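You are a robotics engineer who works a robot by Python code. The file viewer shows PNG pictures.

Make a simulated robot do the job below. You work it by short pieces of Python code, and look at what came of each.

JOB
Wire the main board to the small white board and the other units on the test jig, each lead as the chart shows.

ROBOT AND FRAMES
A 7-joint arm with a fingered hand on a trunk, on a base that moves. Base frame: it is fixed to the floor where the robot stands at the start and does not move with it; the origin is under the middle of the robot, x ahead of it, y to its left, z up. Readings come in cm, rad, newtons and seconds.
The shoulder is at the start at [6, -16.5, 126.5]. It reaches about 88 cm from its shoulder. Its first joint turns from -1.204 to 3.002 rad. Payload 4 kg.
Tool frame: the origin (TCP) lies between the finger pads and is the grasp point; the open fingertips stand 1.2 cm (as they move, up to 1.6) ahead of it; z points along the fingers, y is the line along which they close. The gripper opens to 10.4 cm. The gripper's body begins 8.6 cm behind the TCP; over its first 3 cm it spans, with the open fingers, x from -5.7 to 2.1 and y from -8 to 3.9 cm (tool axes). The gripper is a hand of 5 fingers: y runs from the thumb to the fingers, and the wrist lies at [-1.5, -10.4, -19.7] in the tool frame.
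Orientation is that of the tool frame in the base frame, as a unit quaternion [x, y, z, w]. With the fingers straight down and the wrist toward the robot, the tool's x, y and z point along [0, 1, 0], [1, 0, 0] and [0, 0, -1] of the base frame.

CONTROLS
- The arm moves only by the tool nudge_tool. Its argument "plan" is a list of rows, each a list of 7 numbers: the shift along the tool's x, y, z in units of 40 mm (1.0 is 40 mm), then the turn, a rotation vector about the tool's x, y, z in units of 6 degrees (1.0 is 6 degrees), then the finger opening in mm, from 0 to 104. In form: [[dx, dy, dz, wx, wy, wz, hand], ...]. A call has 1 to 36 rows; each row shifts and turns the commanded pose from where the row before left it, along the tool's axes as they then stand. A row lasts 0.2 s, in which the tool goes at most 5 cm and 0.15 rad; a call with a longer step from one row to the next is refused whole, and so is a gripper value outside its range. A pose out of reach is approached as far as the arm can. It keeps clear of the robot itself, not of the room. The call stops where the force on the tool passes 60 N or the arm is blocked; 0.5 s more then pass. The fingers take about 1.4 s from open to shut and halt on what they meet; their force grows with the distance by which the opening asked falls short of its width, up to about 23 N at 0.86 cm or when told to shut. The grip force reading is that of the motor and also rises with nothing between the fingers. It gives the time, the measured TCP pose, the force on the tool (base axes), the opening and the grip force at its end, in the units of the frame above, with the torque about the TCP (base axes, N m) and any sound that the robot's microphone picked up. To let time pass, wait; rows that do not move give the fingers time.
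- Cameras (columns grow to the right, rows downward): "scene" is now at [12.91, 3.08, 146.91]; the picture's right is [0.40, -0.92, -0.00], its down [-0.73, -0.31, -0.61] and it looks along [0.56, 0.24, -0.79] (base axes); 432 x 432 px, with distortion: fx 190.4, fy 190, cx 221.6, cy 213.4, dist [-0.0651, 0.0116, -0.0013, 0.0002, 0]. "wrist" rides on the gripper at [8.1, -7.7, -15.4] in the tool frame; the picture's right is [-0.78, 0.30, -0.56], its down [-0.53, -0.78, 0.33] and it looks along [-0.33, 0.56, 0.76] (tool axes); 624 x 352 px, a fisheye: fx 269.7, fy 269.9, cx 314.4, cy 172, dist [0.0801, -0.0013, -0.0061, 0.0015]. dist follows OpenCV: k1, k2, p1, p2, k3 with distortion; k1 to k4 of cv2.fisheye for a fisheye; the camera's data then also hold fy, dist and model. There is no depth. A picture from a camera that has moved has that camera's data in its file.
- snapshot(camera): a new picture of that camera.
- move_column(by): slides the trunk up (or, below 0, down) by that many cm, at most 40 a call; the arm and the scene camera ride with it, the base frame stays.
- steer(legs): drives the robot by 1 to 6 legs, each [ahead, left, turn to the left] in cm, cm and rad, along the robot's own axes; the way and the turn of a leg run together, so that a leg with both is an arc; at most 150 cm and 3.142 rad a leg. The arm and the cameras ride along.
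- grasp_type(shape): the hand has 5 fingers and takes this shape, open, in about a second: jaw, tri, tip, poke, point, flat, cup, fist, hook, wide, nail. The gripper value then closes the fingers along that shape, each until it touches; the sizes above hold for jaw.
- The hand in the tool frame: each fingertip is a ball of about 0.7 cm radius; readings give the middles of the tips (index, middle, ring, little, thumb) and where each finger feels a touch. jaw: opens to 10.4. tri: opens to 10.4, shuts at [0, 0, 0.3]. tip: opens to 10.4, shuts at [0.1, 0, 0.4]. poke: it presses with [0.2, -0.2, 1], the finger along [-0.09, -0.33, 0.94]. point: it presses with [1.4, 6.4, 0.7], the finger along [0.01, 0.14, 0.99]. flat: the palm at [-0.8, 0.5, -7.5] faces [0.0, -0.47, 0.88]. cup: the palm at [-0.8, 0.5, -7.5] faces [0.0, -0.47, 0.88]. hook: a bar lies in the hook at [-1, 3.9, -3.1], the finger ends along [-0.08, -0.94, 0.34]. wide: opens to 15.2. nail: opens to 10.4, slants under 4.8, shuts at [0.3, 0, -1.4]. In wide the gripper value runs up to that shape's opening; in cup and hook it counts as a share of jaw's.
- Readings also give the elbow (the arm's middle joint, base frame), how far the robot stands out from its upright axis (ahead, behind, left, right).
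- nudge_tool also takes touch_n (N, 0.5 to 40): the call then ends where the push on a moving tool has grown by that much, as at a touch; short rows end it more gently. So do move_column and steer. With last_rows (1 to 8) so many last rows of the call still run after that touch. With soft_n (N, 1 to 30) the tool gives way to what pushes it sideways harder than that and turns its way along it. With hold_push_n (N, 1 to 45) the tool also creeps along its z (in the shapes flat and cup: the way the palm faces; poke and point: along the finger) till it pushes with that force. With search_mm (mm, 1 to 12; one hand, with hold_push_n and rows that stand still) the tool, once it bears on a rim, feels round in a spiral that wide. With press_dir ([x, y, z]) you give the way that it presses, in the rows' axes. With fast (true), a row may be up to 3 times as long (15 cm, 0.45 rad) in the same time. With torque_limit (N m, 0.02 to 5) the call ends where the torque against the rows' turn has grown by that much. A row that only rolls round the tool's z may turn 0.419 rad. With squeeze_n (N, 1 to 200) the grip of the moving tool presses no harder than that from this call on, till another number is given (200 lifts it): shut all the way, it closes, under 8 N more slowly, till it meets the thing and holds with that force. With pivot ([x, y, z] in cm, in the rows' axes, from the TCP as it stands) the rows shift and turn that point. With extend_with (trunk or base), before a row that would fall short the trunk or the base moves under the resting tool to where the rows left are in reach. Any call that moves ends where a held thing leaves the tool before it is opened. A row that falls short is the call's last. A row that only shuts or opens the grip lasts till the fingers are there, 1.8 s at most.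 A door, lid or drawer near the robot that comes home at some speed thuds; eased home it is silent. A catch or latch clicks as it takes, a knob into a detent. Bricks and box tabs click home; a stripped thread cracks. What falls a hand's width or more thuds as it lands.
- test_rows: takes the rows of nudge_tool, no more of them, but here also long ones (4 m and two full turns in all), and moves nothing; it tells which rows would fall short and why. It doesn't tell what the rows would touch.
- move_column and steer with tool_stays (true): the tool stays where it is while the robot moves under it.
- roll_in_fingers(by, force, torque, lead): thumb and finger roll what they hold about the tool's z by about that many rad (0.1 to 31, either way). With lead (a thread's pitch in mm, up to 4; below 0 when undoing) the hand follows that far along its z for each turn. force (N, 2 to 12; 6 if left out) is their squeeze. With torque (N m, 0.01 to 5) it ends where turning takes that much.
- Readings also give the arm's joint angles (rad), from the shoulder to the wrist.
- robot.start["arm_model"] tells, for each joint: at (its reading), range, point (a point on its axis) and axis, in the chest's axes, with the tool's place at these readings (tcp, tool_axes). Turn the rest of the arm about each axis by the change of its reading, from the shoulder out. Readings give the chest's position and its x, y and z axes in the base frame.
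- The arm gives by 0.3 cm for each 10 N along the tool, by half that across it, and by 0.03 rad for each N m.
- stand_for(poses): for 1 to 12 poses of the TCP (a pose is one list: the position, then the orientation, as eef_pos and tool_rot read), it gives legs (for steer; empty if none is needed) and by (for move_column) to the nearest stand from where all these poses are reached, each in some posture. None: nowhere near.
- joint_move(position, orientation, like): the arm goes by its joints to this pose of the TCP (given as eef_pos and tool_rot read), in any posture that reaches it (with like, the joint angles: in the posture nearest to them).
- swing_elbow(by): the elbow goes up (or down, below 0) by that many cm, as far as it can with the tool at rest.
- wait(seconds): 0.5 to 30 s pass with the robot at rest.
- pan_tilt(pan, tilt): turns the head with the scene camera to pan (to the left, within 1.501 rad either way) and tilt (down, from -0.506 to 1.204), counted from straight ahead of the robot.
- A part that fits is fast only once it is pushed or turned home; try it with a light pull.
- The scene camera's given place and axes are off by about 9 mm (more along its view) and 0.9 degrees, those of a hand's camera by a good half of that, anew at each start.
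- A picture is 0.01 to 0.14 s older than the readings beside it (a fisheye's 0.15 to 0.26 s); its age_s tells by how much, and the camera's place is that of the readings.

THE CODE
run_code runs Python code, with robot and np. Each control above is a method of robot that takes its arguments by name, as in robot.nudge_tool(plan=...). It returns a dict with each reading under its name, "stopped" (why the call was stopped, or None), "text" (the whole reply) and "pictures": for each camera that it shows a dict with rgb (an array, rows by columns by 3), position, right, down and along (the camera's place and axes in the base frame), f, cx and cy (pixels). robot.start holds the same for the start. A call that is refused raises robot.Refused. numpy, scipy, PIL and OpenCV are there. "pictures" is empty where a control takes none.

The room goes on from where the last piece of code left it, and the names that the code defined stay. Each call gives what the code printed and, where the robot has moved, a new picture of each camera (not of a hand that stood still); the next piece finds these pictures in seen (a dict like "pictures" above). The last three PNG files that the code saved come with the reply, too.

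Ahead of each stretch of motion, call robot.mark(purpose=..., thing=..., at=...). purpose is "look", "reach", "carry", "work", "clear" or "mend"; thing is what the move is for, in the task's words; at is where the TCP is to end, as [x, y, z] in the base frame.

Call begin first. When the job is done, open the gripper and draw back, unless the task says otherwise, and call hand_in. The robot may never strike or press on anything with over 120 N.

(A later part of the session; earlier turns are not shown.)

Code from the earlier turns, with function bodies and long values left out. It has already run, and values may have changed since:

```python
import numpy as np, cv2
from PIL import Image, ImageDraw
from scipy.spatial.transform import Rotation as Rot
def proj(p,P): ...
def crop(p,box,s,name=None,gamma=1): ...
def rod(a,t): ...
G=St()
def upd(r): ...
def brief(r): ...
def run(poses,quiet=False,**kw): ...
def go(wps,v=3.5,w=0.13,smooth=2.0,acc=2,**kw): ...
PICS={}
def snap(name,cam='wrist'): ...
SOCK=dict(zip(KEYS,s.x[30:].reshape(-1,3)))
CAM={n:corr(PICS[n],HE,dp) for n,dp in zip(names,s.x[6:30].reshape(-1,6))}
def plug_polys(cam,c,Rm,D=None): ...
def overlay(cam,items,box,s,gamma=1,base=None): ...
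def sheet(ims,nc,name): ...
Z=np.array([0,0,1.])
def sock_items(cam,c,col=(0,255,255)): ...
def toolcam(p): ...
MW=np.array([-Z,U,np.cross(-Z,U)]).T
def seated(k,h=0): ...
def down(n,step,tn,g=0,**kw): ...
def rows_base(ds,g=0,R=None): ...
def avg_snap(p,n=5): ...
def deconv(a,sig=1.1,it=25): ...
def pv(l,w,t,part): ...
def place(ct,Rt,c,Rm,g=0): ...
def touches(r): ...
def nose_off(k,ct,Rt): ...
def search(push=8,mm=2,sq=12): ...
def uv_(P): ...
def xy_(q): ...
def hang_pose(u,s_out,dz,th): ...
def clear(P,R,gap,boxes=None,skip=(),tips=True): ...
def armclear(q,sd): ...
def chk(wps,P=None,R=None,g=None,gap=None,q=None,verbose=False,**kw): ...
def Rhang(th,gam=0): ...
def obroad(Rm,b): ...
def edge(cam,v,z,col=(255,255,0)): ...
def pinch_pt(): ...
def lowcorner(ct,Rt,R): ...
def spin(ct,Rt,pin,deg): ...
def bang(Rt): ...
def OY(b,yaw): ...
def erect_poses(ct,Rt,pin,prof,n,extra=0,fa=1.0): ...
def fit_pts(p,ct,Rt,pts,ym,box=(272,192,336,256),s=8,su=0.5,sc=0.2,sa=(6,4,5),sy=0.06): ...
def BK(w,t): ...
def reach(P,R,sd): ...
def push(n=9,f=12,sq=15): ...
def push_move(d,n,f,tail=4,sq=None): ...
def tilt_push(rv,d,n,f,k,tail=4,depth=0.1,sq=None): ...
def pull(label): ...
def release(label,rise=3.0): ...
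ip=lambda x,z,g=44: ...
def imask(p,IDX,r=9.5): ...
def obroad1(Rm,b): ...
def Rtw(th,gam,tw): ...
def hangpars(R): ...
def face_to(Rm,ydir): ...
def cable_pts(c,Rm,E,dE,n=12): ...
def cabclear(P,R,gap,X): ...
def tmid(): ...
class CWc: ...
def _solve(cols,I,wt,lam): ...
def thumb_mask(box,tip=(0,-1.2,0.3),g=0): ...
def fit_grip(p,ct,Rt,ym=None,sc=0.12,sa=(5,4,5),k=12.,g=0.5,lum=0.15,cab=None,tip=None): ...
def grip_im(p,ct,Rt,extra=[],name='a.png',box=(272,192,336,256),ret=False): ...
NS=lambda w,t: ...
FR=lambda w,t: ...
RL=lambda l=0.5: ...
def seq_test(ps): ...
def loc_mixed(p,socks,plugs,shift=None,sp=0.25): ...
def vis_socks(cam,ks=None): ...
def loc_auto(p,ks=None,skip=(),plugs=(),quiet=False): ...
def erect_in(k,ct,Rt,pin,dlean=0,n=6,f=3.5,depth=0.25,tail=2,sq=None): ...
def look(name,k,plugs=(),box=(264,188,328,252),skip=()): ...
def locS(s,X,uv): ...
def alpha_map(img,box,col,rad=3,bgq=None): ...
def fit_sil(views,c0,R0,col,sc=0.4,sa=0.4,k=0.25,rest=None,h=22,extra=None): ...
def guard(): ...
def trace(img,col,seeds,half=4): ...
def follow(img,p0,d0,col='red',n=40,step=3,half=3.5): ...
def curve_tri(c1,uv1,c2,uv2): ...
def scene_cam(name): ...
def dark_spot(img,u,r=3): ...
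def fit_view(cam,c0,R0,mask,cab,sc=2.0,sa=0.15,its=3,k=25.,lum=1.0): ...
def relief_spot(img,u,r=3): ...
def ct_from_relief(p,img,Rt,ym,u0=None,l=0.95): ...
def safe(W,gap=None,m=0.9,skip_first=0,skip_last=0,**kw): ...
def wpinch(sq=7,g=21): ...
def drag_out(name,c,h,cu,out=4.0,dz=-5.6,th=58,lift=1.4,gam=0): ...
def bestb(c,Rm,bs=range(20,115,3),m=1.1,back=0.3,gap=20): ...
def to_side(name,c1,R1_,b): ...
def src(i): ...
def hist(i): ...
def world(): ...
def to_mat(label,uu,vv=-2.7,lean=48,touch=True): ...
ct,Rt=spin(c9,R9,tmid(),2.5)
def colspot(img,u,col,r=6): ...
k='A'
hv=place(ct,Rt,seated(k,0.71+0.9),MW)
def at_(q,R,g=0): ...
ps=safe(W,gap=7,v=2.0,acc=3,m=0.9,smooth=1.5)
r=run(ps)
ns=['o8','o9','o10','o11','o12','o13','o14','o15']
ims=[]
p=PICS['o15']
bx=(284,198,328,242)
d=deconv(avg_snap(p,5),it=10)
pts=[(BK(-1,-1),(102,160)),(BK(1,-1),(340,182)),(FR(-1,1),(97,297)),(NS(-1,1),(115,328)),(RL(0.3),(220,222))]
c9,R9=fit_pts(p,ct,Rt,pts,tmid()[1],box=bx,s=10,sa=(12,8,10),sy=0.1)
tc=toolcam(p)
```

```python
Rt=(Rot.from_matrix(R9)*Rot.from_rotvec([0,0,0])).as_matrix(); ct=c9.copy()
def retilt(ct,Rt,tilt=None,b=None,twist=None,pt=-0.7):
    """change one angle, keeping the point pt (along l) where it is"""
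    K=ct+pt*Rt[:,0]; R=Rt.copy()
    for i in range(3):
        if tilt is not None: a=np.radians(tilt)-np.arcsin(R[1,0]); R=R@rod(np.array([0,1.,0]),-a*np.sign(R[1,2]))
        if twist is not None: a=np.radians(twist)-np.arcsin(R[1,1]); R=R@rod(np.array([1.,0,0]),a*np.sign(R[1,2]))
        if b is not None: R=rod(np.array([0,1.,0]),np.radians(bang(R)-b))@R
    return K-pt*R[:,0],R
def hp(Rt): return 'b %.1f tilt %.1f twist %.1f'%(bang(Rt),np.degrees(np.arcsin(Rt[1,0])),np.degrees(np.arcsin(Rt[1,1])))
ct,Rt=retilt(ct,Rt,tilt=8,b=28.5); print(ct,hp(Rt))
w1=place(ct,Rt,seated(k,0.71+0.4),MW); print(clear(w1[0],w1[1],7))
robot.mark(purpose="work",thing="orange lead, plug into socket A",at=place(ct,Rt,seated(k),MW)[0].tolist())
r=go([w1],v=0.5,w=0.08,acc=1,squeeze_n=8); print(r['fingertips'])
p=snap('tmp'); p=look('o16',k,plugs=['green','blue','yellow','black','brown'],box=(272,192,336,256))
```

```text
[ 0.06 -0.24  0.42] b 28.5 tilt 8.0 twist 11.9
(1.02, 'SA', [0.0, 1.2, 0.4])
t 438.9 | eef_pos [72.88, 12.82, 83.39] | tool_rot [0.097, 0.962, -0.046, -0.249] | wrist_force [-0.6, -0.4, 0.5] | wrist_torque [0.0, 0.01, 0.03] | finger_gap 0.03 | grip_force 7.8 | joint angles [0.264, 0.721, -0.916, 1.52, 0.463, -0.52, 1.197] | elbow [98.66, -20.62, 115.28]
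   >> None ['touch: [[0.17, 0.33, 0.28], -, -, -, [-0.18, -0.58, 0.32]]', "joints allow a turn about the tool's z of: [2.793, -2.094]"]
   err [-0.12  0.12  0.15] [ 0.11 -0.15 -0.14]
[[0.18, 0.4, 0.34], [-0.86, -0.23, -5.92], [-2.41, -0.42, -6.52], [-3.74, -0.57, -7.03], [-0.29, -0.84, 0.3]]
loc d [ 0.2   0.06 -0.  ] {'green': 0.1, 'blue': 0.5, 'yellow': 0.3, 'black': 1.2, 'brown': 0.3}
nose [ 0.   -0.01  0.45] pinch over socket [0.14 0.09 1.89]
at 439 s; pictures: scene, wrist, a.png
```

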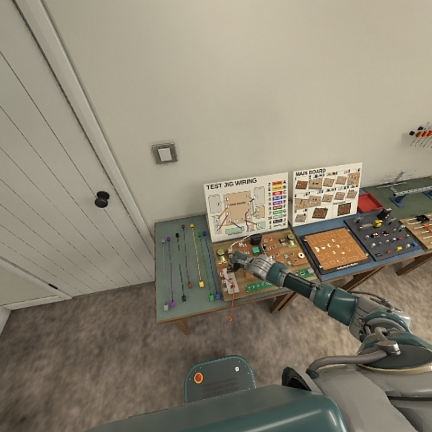

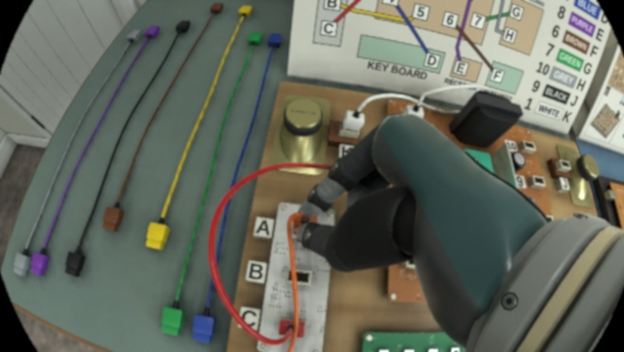

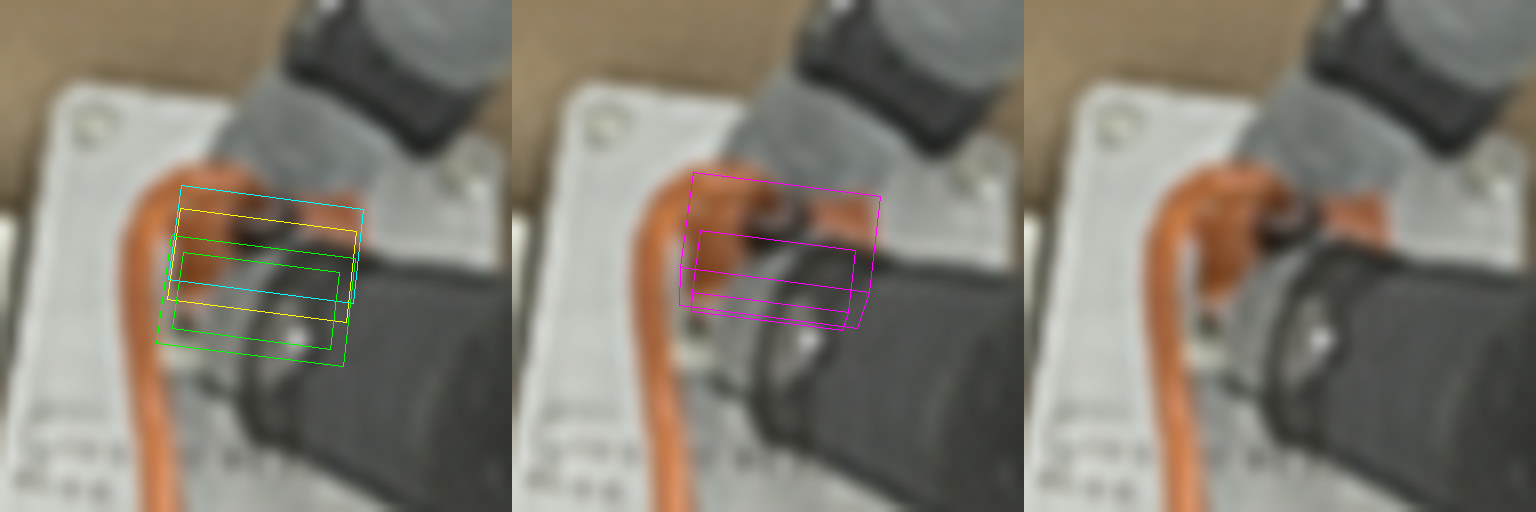

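```python
ns=[n for n in PICS if n[0]=='r' and n[1:].isdigit() and 5<=int(n[1:])<=22]
ims=[]
for n in ns+['o16']:
    q=PICS[n]
    if q['rgb'].shape[1]!=624: continue
    im=crop(deconv(q['rgb'].astype(float),it=6),(284,198,328,242),7,gamma=0.65); ImageDraw.Draw(im).text((4,4),n+' %.2f'%q['gap'],fill=(255,255,0)); ims.append(im)
    print(n,q['gap'],q['tips'][0],q['tips'][4],q['P'])
sheet(ims,6,'a.png')
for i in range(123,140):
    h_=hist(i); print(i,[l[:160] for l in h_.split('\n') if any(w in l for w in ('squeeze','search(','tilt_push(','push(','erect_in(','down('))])
```

```text
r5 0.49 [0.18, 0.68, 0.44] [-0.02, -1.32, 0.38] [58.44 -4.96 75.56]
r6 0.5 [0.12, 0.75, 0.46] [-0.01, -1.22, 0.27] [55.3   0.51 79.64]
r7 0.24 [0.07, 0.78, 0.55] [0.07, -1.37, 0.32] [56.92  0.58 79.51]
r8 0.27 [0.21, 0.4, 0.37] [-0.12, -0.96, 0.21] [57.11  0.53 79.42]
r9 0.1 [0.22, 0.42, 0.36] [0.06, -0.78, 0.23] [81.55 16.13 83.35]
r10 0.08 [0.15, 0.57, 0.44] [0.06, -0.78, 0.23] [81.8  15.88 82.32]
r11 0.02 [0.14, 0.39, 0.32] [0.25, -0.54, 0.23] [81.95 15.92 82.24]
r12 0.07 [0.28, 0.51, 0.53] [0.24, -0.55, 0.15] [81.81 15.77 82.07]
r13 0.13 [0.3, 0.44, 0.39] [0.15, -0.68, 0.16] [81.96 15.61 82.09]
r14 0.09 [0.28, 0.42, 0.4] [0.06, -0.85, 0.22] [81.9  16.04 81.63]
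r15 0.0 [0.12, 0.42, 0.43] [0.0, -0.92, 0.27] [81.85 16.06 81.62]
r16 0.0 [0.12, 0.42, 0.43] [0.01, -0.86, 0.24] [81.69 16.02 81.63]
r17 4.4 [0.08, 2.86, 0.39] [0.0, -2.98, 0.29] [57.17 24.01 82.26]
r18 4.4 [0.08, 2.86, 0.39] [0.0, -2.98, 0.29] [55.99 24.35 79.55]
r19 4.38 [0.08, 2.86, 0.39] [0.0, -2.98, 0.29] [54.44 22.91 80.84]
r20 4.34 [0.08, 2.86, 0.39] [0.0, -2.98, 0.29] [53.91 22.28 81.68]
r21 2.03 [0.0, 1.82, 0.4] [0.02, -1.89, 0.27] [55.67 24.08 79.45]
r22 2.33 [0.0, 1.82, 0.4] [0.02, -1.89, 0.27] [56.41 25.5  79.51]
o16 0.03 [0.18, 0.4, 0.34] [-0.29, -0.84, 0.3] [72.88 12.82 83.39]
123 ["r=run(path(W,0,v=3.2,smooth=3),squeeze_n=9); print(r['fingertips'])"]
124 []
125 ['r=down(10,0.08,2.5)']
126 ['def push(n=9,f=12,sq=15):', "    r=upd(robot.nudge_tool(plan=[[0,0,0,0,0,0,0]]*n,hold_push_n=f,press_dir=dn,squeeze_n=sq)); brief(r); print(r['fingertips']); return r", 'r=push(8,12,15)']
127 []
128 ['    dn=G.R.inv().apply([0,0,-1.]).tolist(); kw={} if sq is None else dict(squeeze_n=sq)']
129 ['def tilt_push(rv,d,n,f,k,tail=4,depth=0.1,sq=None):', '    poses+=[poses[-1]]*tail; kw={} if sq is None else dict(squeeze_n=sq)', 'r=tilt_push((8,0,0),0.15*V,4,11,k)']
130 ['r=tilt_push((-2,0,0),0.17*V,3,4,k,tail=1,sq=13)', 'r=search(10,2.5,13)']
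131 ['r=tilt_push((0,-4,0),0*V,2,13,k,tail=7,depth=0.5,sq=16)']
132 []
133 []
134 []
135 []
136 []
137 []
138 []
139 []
at 439 s; pictures: a.png
```

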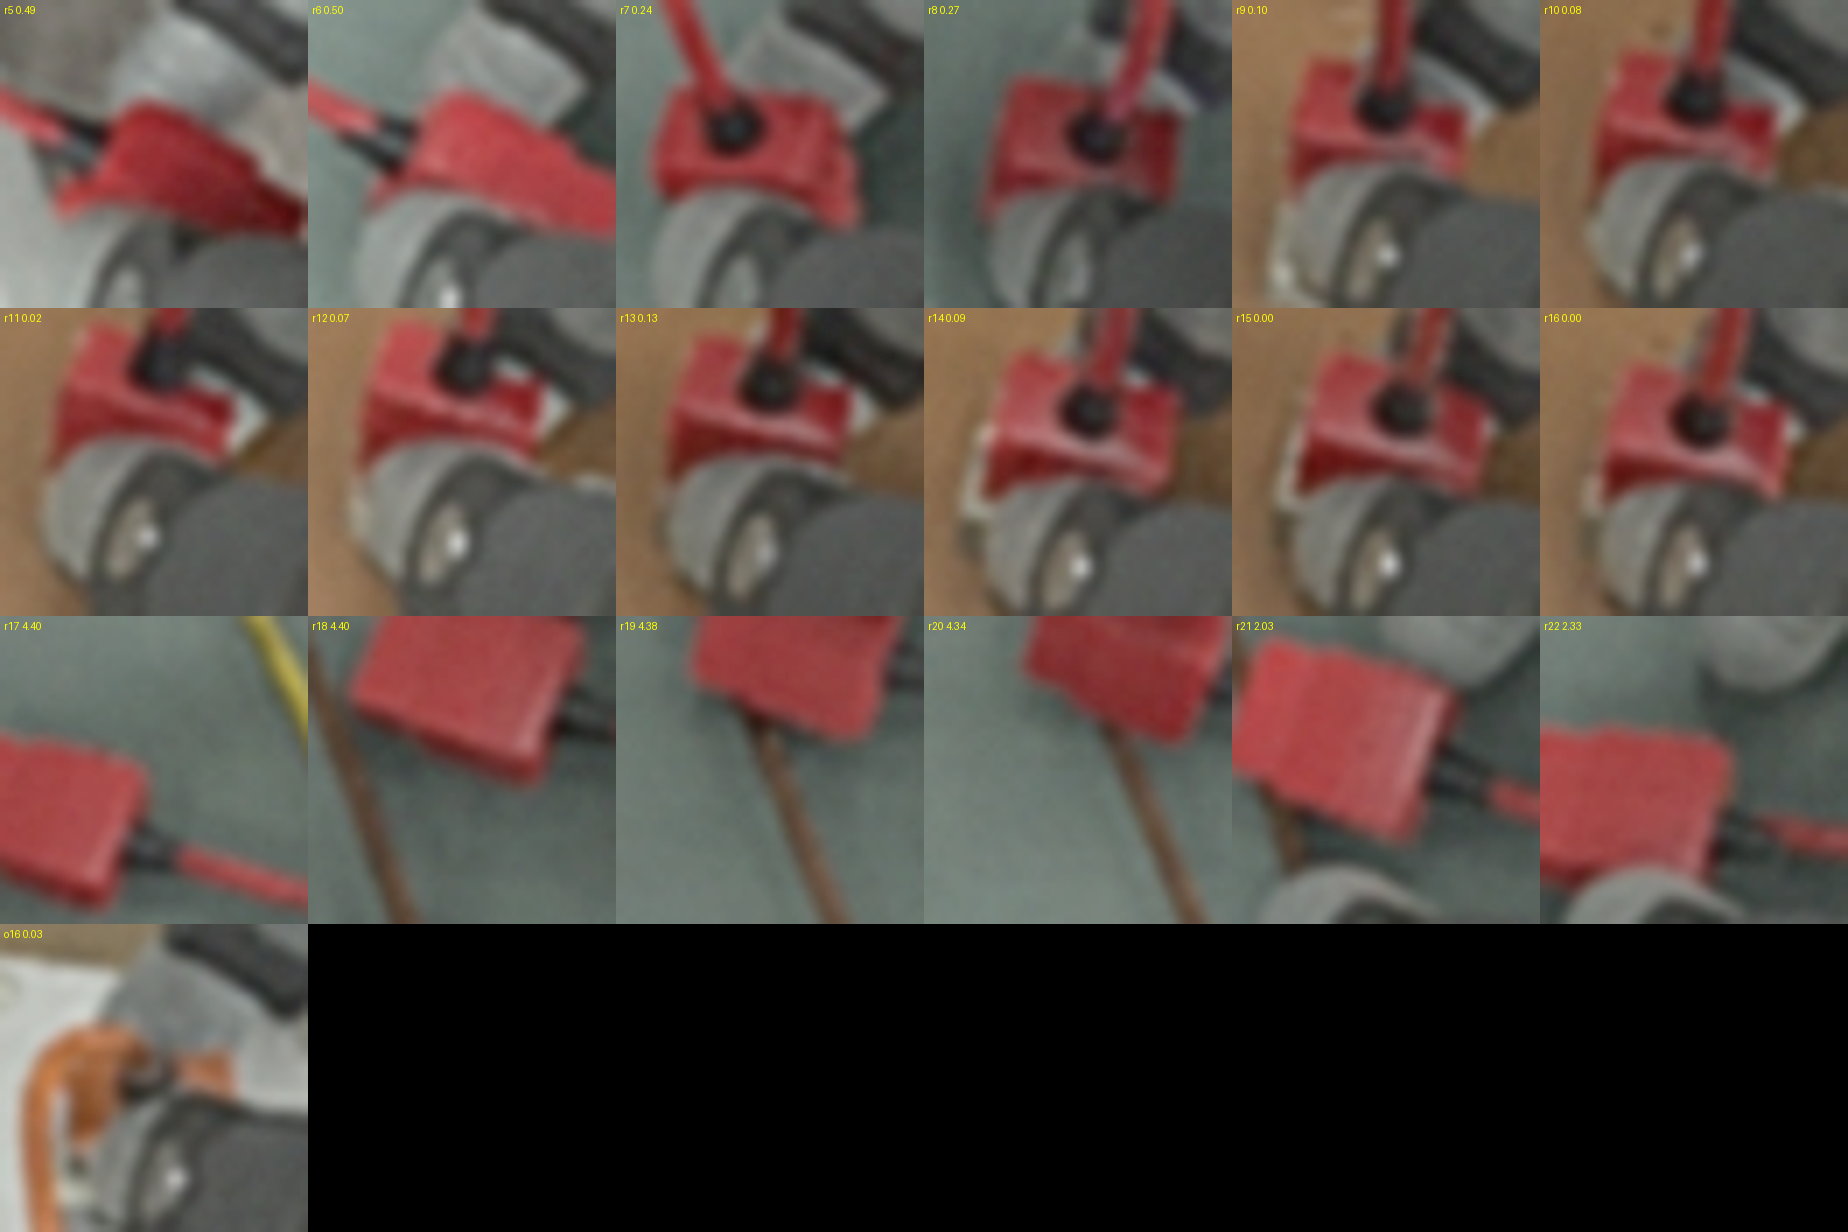

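```python
ct,Rt=retilt(ct,Rt,twist=18,tilt=7); ct=ct+np.array([0.03,0,0]); print(ct,hp(Rt))
w1=place(ct,Rt,seated(k,0.71+0.2),MW)
r=go([w1],v=0.5,w=0.08,acc=1,quiet=True)
r=down(10,0.08,2.5)
p=snap('tmp'); p=look('o17',k,plugs=['green','blue','yellow','black','brown'],box=(272,192,336,256))
```

```text
[ 0.08 -0.25  0.42] b 28.7 tilt 7.0 twist 18.0
t 441.9 | eef_pos [73.04, 12.67, 82.75] | tool_rot [0.146, 0.957, -0.026, -0.251] | wrist_force [-0.3, -0.6, 1.7] | wrist_torque [0.01, 0.0, 0.04] | finger_gap 0.03 | grip_force 7.4 | joint angles [0.171, 0.661, -0.806, 1.532, 0.295, -0.564, 1.316] | elbow [97.14, -22.3, 113.39]
   >> stopped in row 7: the force on the tool changed by as much as was asked; the commanded pose now lies on the row's line, as far along as the tool got ['touch: [[0.16, 0.35, 0.33], -, -, -, [-0.22, -0.56, 0.23]]', "joints allow a turn about the tool's z of: [3.142, -2.269]", "stopped in row 7: the force on the tool changed by as much as was asked; the commanded pose now lies on the row's line, as far along as the tool got"]
[[0.18, 0.4, 0.34], [-0.86, -0.23, -5.92], [-2.41, -0.42, -6.52], [-3.74, -0.57, -7.03], [-0.3, -0.76, 0.24]]
loc d [0.12 0.06 0.  ] {'green': 0.1, 'blue': 0.3, 'yellow': 0.3, 'black': 0.9, 'brown': 0.5}
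nose [ 0.02 -0.04 -0.03] pinch over socket [0.22 0.05 1.41]
at 442 s; pictures: scene, wrist, a.png
```

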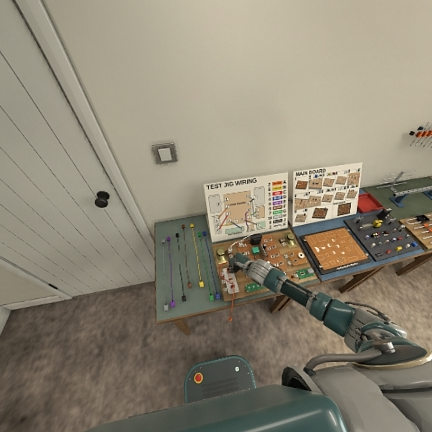

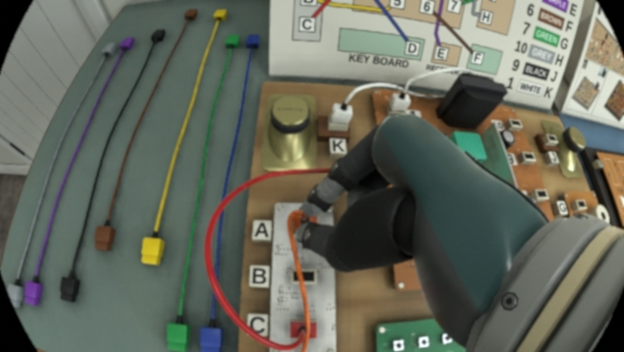

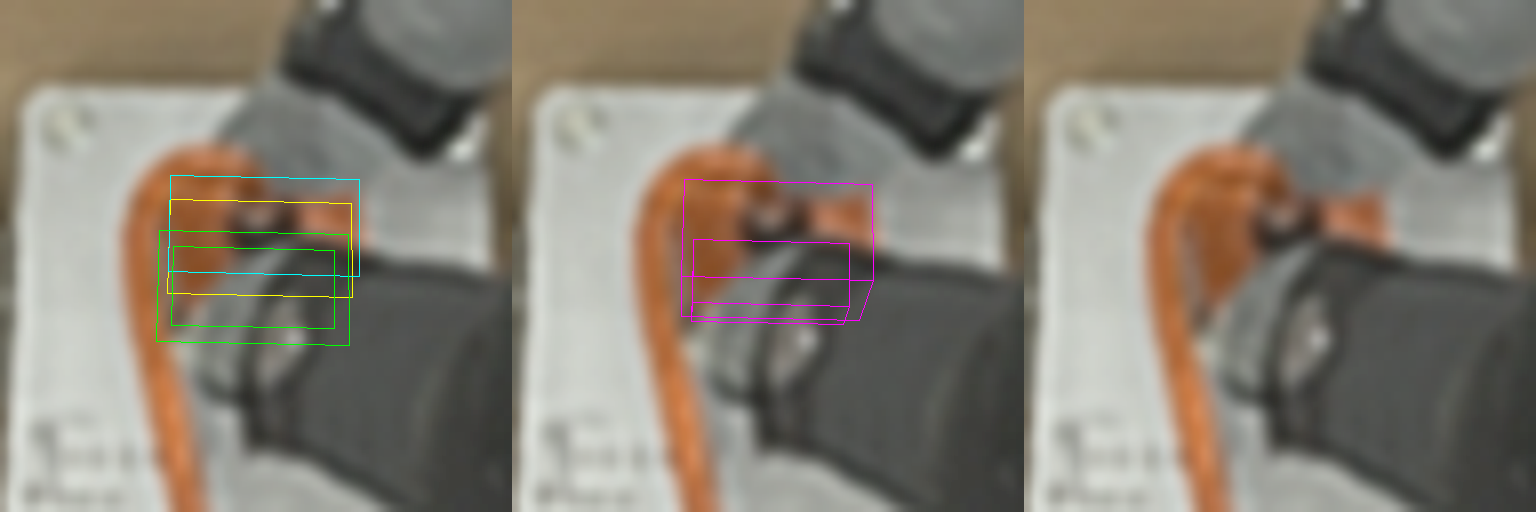

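```python
r=search(12,2.5,11)
p=snap('tmp'); p=look('o18',k,plugs=['green','blue','yellow','black','brown'],box=(272,192,336,256))
```

```text
t 459.0 | eef_pos [72.73, 12.67, 82.41] | tool_rot [0.146, 0.955, -0.024, -0.255] | wrist_force [0.8, -0.4, 6.2] | wrist_torque [0.0, 0.01, 0.02] | finger_gap 0.1 | grip_force 11.1 | joint angles [0.154, 0.641, -0.778, 1.517, 0.297, -0.552, 1.286] | elbow [97.1, -23.39, 112.99]
   >> None ['mean force: [0.48, -1.19, 5.36]', 'touch: [[0.29, 0.08, 0.31], -, -, -, [-0.5, -0.36, 0.22]]', "joints allow a turn about the tool's z of: [2.967, -2.269]", 'the tool went since the first touch: [-0.14, -0.04, -0.17]']
[[0.47, 0.07, 0.27], [-0.86, -0.23, -5.92], [-2.41, -0.42, -6.52], [-3.74, -0.57, -7.03], [-0.8, -0.26, 0.01]]
loc d [ 0.02 -0.04 -0.02] {'green': 0.1, 'blue': 0.4, 'yellow': 0.3, 'black': 0.9, 'brown': 0.6}
nose [-0.18 -0.05 -0.41] pinch over socket [ 0.09 -0.02  1.01]
at 459 s; pictures: scene, wrist, a.png
```

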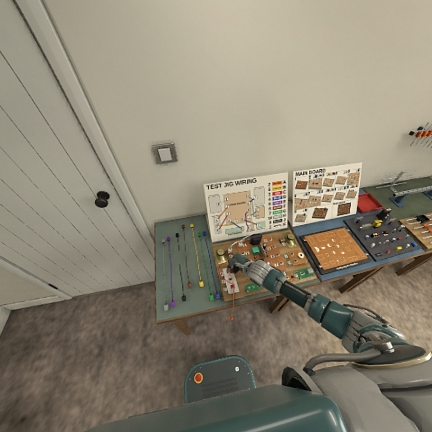

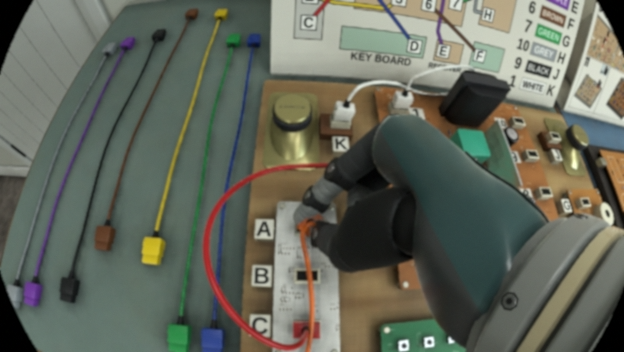

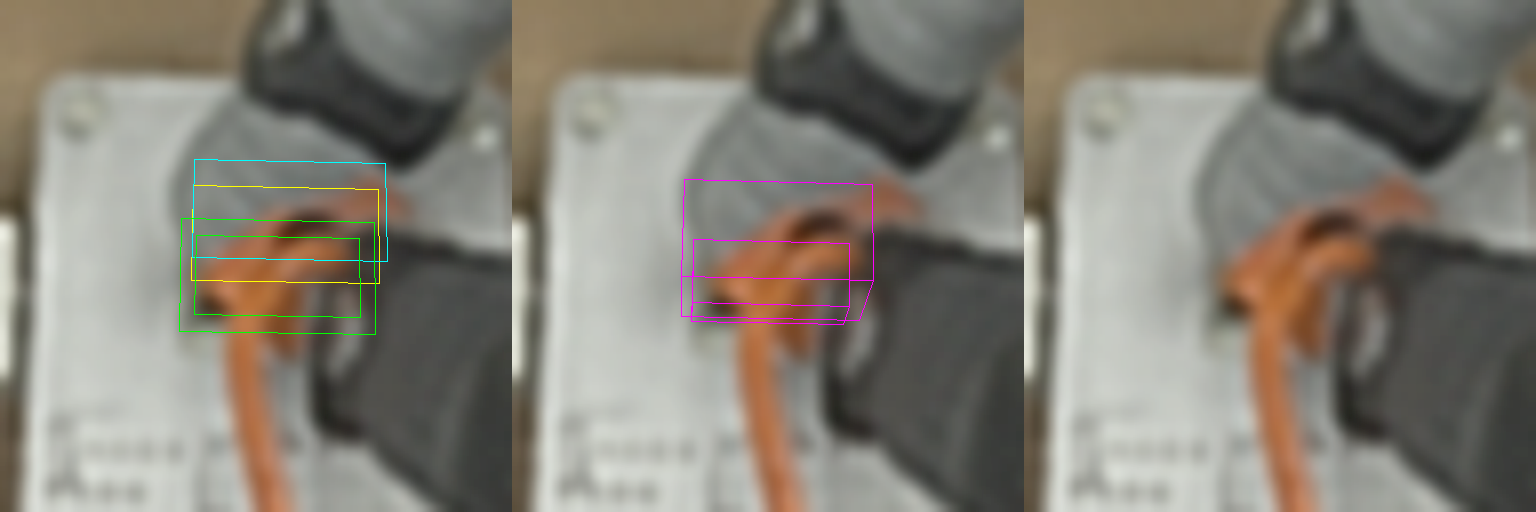

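```python
robot.mark(purpose="mend",thing="orange lead, plug twisted in the pinch over socket A",at=(G.P+0.6*Z).tolist())
r=upd(robot.nudge_tool(plan=rows_base([0.3*Z,0.3*Z,0*Z,0*Z,0*Z]),squeeze_n=4)); brief(r); print(r['fingertips'])
p=snap('tmp'); p=look('o19',k,plugs=['green','blue','yellow','black','brown'],box=(272,192,336,256))
```

```text
t 460.8 | eef_pos [72.61, 12.73, 82.7] | tool_rot [0.146, 0.956, -0.025, -0.255] | wrist_force [1.8, 0.2, 1.2] | wrist_torque [0.02, 0.03, 0.04] | finger_gap 0.0 | grip_force 4.1 | joint angles [0.152, 0.644, -0.777, 1.532, 0.297, -0.567, 1.288] | elbow [96.91, -23.23, 112.92]
   >> None ['mean force: [0.62, 0.75, 0.53]', 'touch: [[0.1, 0.26, 0.42], -, -, -, [-0.41, -0.62, 0.34]]', "joints allow a turn about the tool's z of: [3.142, -2.269]"]
[[0.23, 0.37, 0.3], [-0.87, -0.27, -5.57], [-2.53, -0.44, -6.42], [-3.58, -0.55, -6.91], [-0.5, -0.75, 0.29]]
loc d [ 0.1  -0.03  0.01] {'green': 0.1, 'blue': 0.2, 'yellow': 0.3, 'black': 0.8, 'brown': 0.5}
nose [-0.29 -0.13 -0.1 ] pinch over socket [-0.05 -0.15  1.2 ]
at 461 s; pictures: scene, wrist, a.png
```

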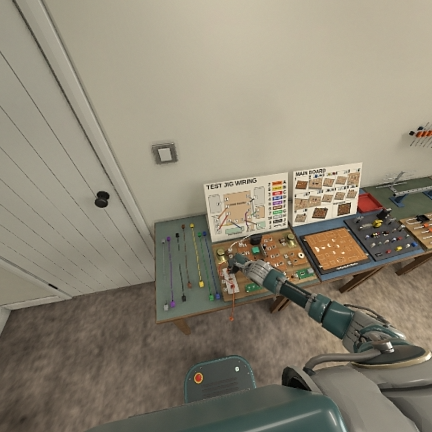

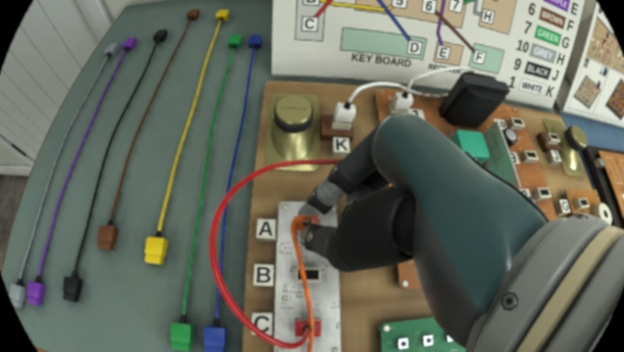

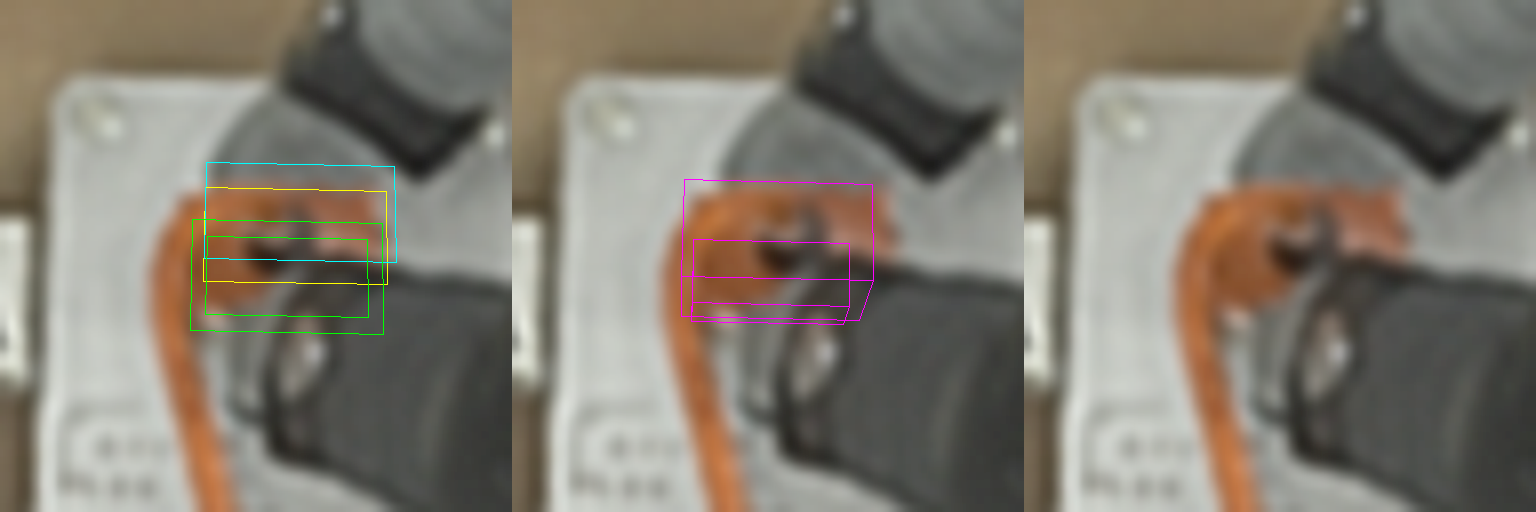

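```python
p=PICS['o19']; bx=(284,204,332,244); d=deconv(avg_snap(p,7),it=14)
sheet([crop(d,bx,18,gamma=0.6),crop(deconv(PICS['o17']['rgb'].astype(float),it=6),bx,18,gamma=0.6)],2,'a.png')
s=scene_cam('so19'); crop(s,(215,245,265,335),10,'b.png',gamma=0.8)
```

```text
scene shift [-0.4 -0.4]
at 461 s; pictures: a.png, b.png
```

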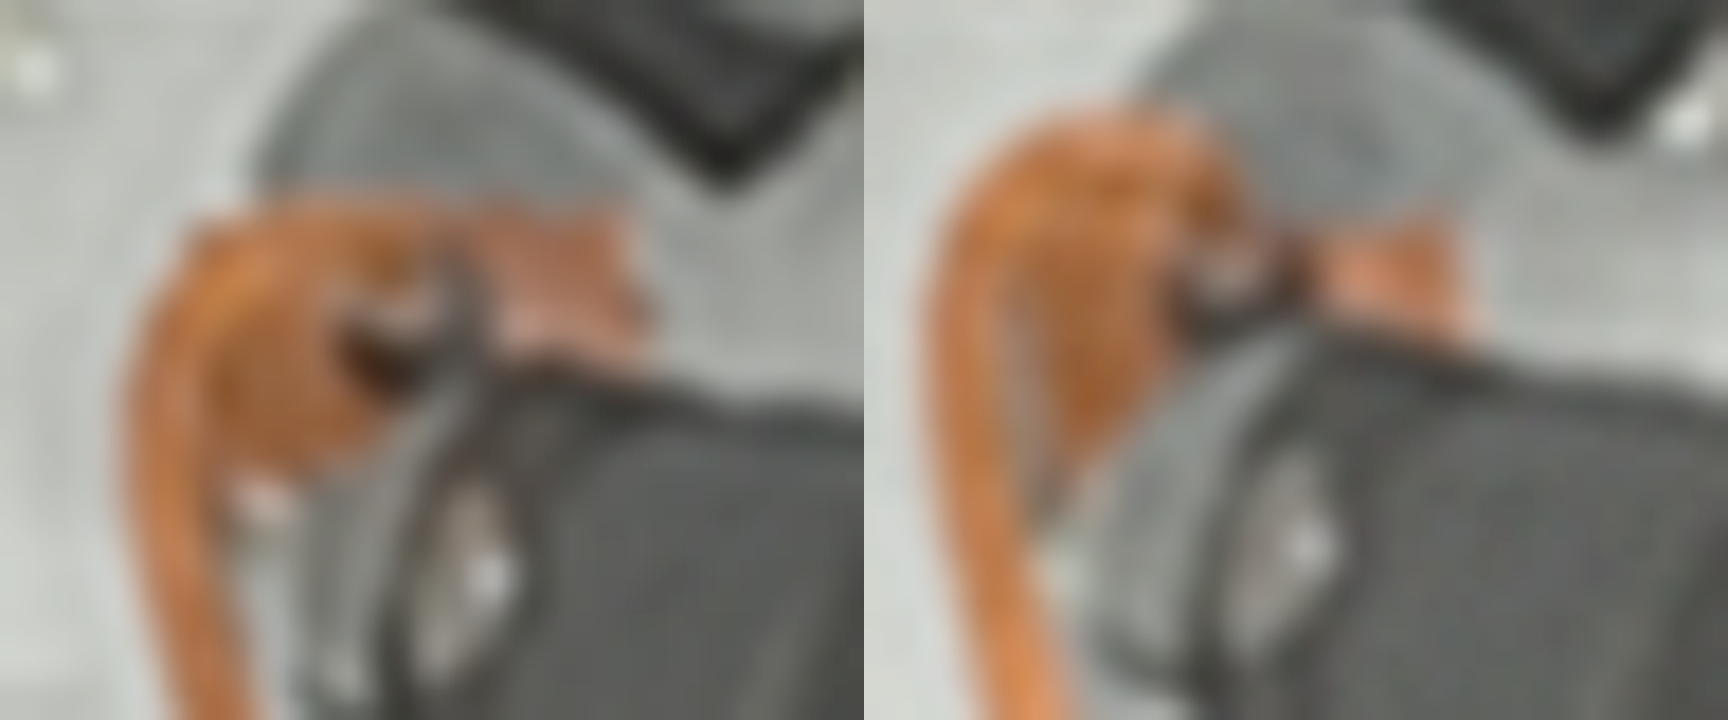

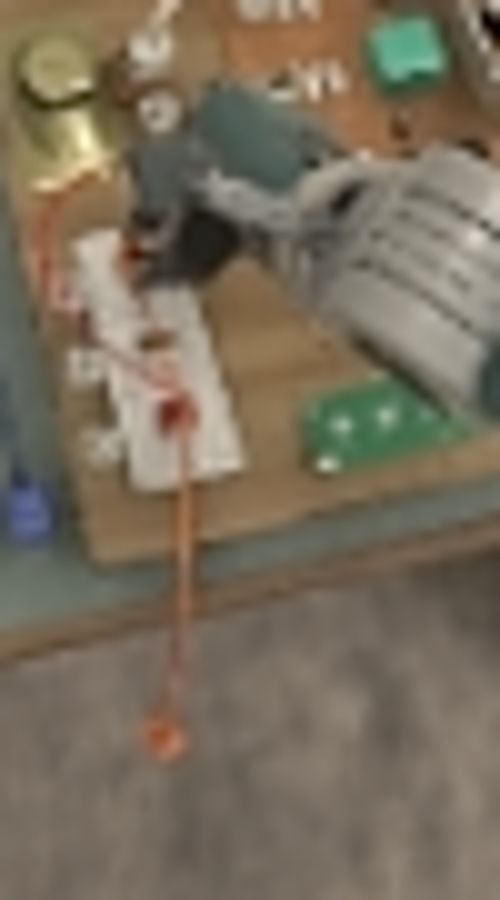

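```python
pts=[(BK(-1,-1),(187,232)),(BK(1,-1),(625,192)),(pv(-1,1,0.5,'b'),(652,345)),(FR(-1,1),(228,487)),(RL(0.3),(405,312))]
c0_,R0_=retilt(ct,Rt,twist=26,tilt=12)
c9,R9=fit_pts(p,c0_,R0_,pts,tmid()[1],box=bx,s=18,sa=(12,10,10),sy=0.1)
print('pin in plug',R9.T@(tmid()-c9)); print('l world',uv_(G.R.apply(R9[:,0])),'w',uv_(G.R.apply(R9[:,1])),'nose',nose_off(k,c9,R9))
t_=np.array(G.r['fingertips']); print('tip line in plug',R9.T@(t_[0]-t_[4]), 'touch line',R9.T@(np.array(touches(G.r)[0])-touches(G.r)[4]))
tc=toolcam(p)
sheet([overlay(tc,[((0,255,255) if l==1 else (255,0,255),uv) for l,uv in plug_polys(tc,c9,R9)]+sock_items(CAM['o19'],SOCK[k],(0,255,0)),bx,16,0.6,base=d)],1,'a.png')
```

```text
held c [ 0.01 -0.2   0.25] b 28.7 tilt 16.9 twist 24.1 nose [-0.63  0.2   1.41] [ 0.3 -0.  -0.4 -0.4 -0.8  0.4  0.1  0.   0.7 -0.1]
pin in plug [0.19 0.05 0.07]
l world [ 0.05  0.16 -0.99] w [0.99 0.12 0.07] nose [-0.05  0.11  0.03]
tip line in plug [-0.   -0.08 -1.33] touch line [ 0.09 -0.06 -1.01]
at 461 s; pictures: a.png
```

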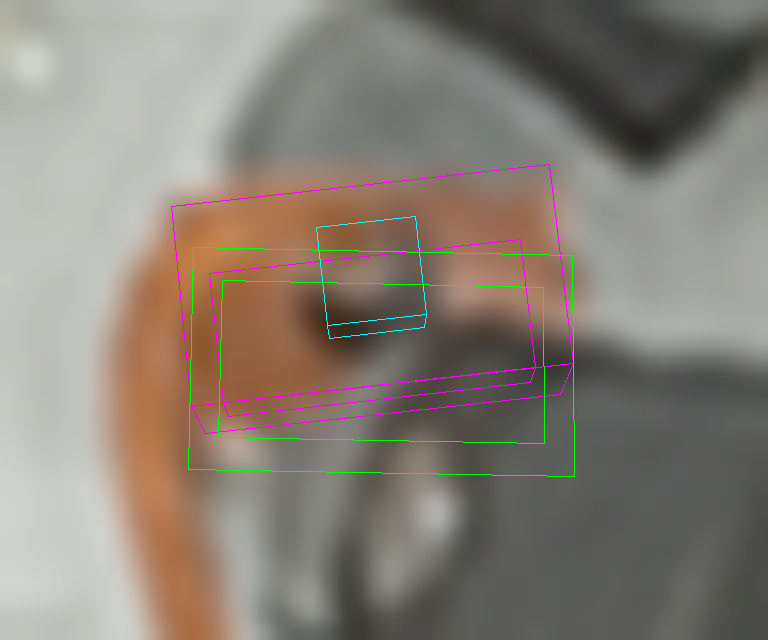

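```python
ct,Rt=c9.copy(),R9.copy()
w0=place(ct,Rt,seated(k,0.71+0.3),MW); print(clear(w0[0],w0[1],7),seq_test([w0]))
robot.mark(purpose="work",thing="orange lead, plug into socket A",at=place(ct,Rt,seated(k),MW)[0].tolist())
r=go([(G.P+0.25*Z,G.R,0),w0],v=0.5,w=0.07,acc=1,smooth=1,quiet=True)
r=down(12,0.08,2.0)
p=snap('tmp'); p=look('o20',k,plugs=['green','blue','yellow','black','brown'],box=(272,192,336,256))
t_=np.array(G.r['fingertips']); print('tip line in plug',Rt.T@(t_[0]-t_[4]))
```

```text
(0.57, 'SA', [0.0, 1.2, 0.4]) every row is in reach
t 464.3 | eef_pos [72.83, 12.74, 82.66] | tool_rot [0.226, 0.932, -0.093, -0.268] | wrist_force [0.2, -0.5, 0.5] | wrist_torque [-0.03, -0.01, 0.05] | finger_gap 0.0 | grip_force 4.5 | joint angles [0.201, 0.632, -0.773, 1.511, 0.461, -0.712, 1.325] | elbow [96.13, -21.63, 113.2]
   >> stopped in row 8: the force on the tool changed by as much as was asked; the commanded pose now lies on the row's line, as far along as the tool got ['touch: [[0.05, 0.29, 0.41], -, -, -, [-0.28, -0.69, 0.37]]', "joints allow a turn about the tool's z of: [2.443, -0.524]", "stopped in row 8: the force on the tool changed by as much as was asked; the commanded pose now lies on the row's line, as far along as the tool got"]
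[[0.23, 0.48, 0.44], [-0.87, -0.27, -5.57], [-2.52, -0.55, -6.37], [-3.58, -0.55, -6.91], [-0.34, -0.92, 0.34]]
loc d [0.13 0.05 0.01] {'green': 0.1, 'blue': 4.8, 'yellow': 0.2, 'black': 0.7, 'brown': 0.3}
nose [-0.02 -0.04 -0.03] pinch over socket [-0.01 -0.1   1.18]
tip line in plug [ 0.23  0.1  -1.49]
at 464 s; pictures: scene, wrist, a.png
```

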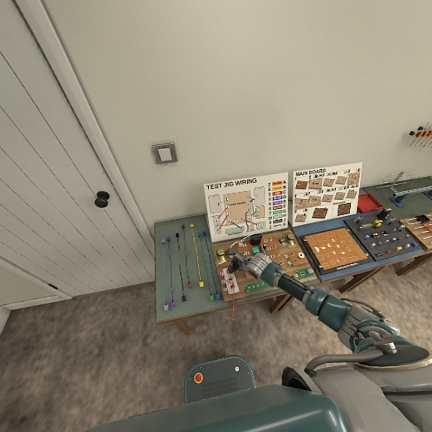

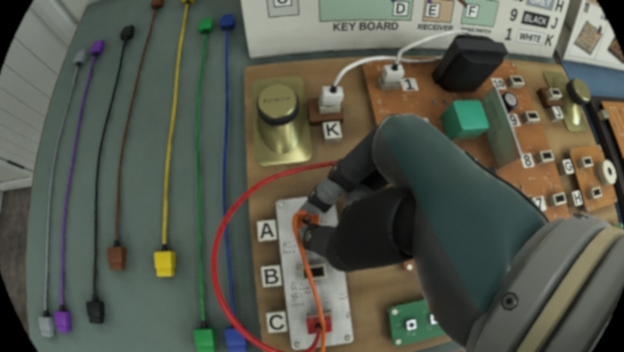

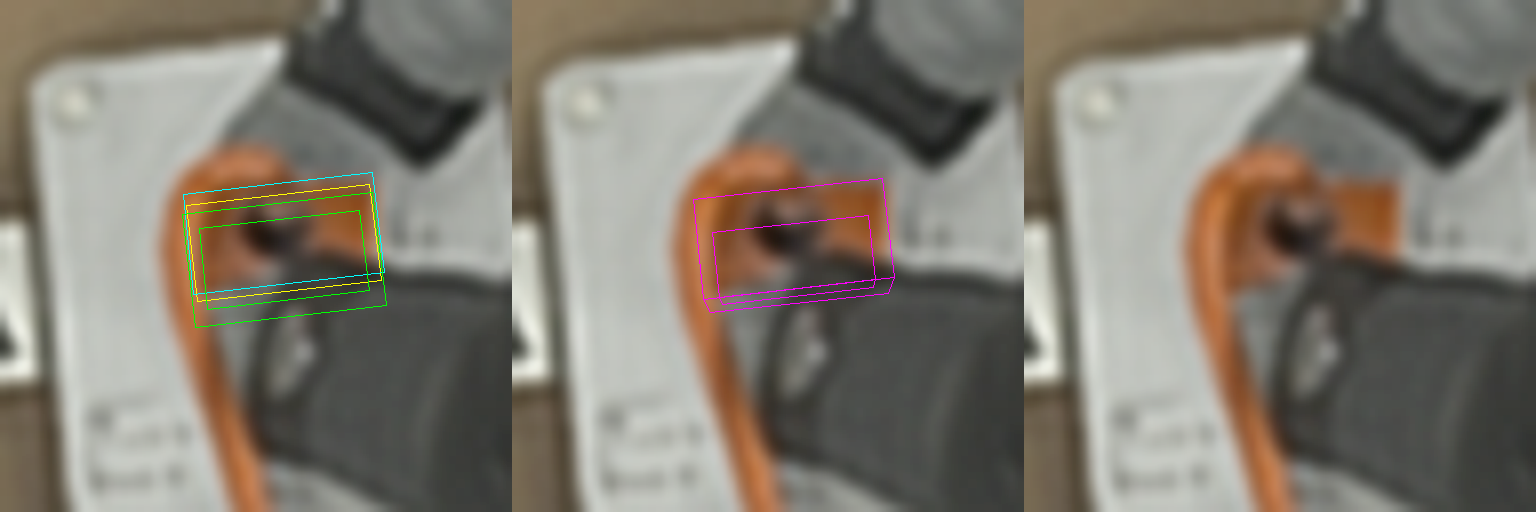

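```python
ct,Rt=retilt(ct+np.array([0,-0.02,0.04]),Rt,twist=19.5,tilt=11.5,pt=0); print(ct,hp(Rt))
w0=place(ct,Rt,seated(k,0.71+0.05),MW)
r=go([w0],v=0.5,w=0.07,acc=1,quiet=True)
r=search(5,1.5,4.5)
p=snap('tmp'); p=look('o21',k,plugs=['green','yellow','black','brown'],box=(272,192,336,256))
t_=np.array(G.r['fingertips']); print('tip line in plug',Rt.T@(t_[0]-t_[4]))
```

```text
[ 0.01 -0.22  0.29] b 31.3 tilt 11.5 twist 19.5
t 482.2 | eef_pos [72.93, 12.61, 82.27] | tool_rot [0.167, 0.943, -0.061, -0.281] | wrist_force [1.6, -1.2, 2.5] | wrist_torque [-0.02, 0.0, 0.02] | finger_gap 0.0 | grip_force 4.9 | joint angles [0.183, 0.649, -0.784, 1.482, 0.478, -0.557, 1.216] | elbow [97.07, -22.48, 113.17]
   >> None ['mean force: [1.0, 0.07, 3.77]', 'touch: [[-0.01, 0.36, 0.37], -, -, -, [-0.11, -0.45, 0.35]]', "joints allow a turn about the tool's z of: [2.618, -1.92]", 'the tool went since the first touch: [0.02, -0.04, -0.3]']
[[0.24, 0.62, 0.38], [-0.87, -0.27, -5.57], [-2.52, -0.55, -6.37], [-3.58, -0.55, -6.91], [-0.25, -0.96, 0.33]]
loc d [ 0.22 -0.05  0.03] {'8': 0.1, 'green': 0.0, 'yellow': 0.2, 'black': 0.6, 'brown': 0.6}
nose [ 0.05 -0.03 -0.51] pinch over socket [0.13 0.12 0.74]
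tip line in plug [ 0.11  0.12 -1.65]
at 482 s; pictures: scene, wrist, a.png
```

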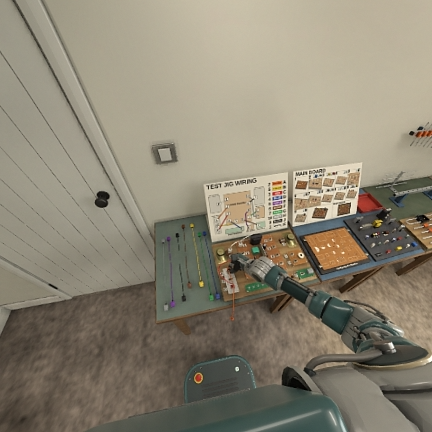

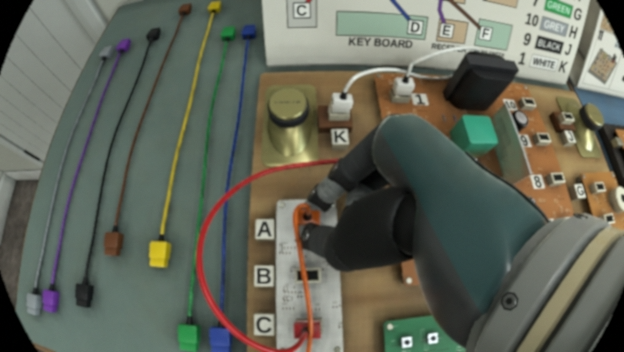

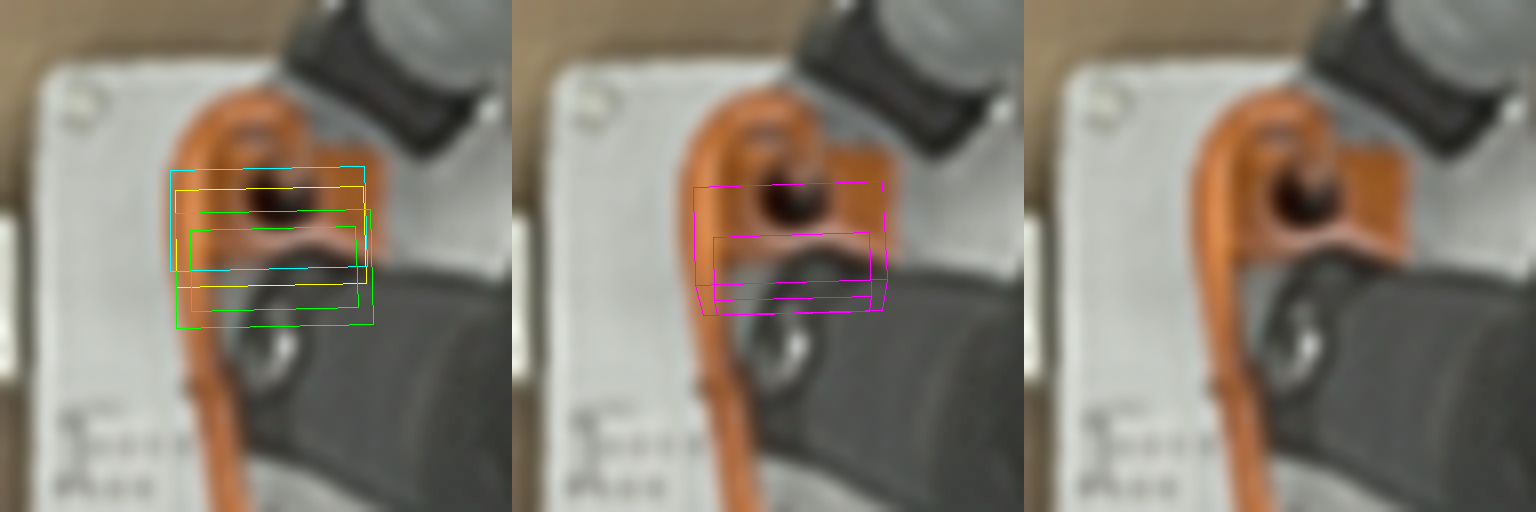

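```python
cam=CAM['o21']; d=deconv(avg_snap(PICS['o21'],7),it=12)
bx=(272,192,352,344)
it=sock_items(cam,SOCK['B'],(0,255,0))+sock_items(cam,SOCK['A'],(0,255,0))
bk=np.array([BK(w_,t_) for w_,t_ in [(-1,-1),(1,-1),(1,1),(-1,1)]])@MW.T
it+=[((255,255,0),proj(cam,seated('C')+bk)),((0,255,255),proj(cam,seated('A',0.71)+bk))]
sheet([overlay(cam,it,bx,8,0.7,base=d),crop(d,bx,8,gamma=0.7)],2,'a.png')
print({k_:uv_(SOCK[k_]) for k_ in 'ABC'})
```

```text
{'A': array([73.21,  9.04, 81.15]), 'B': array([73.21,  5.52, 81.16]), 'C': array([73.21,  2.  , 81.15])}
at 482 s; pictures: a.png
```

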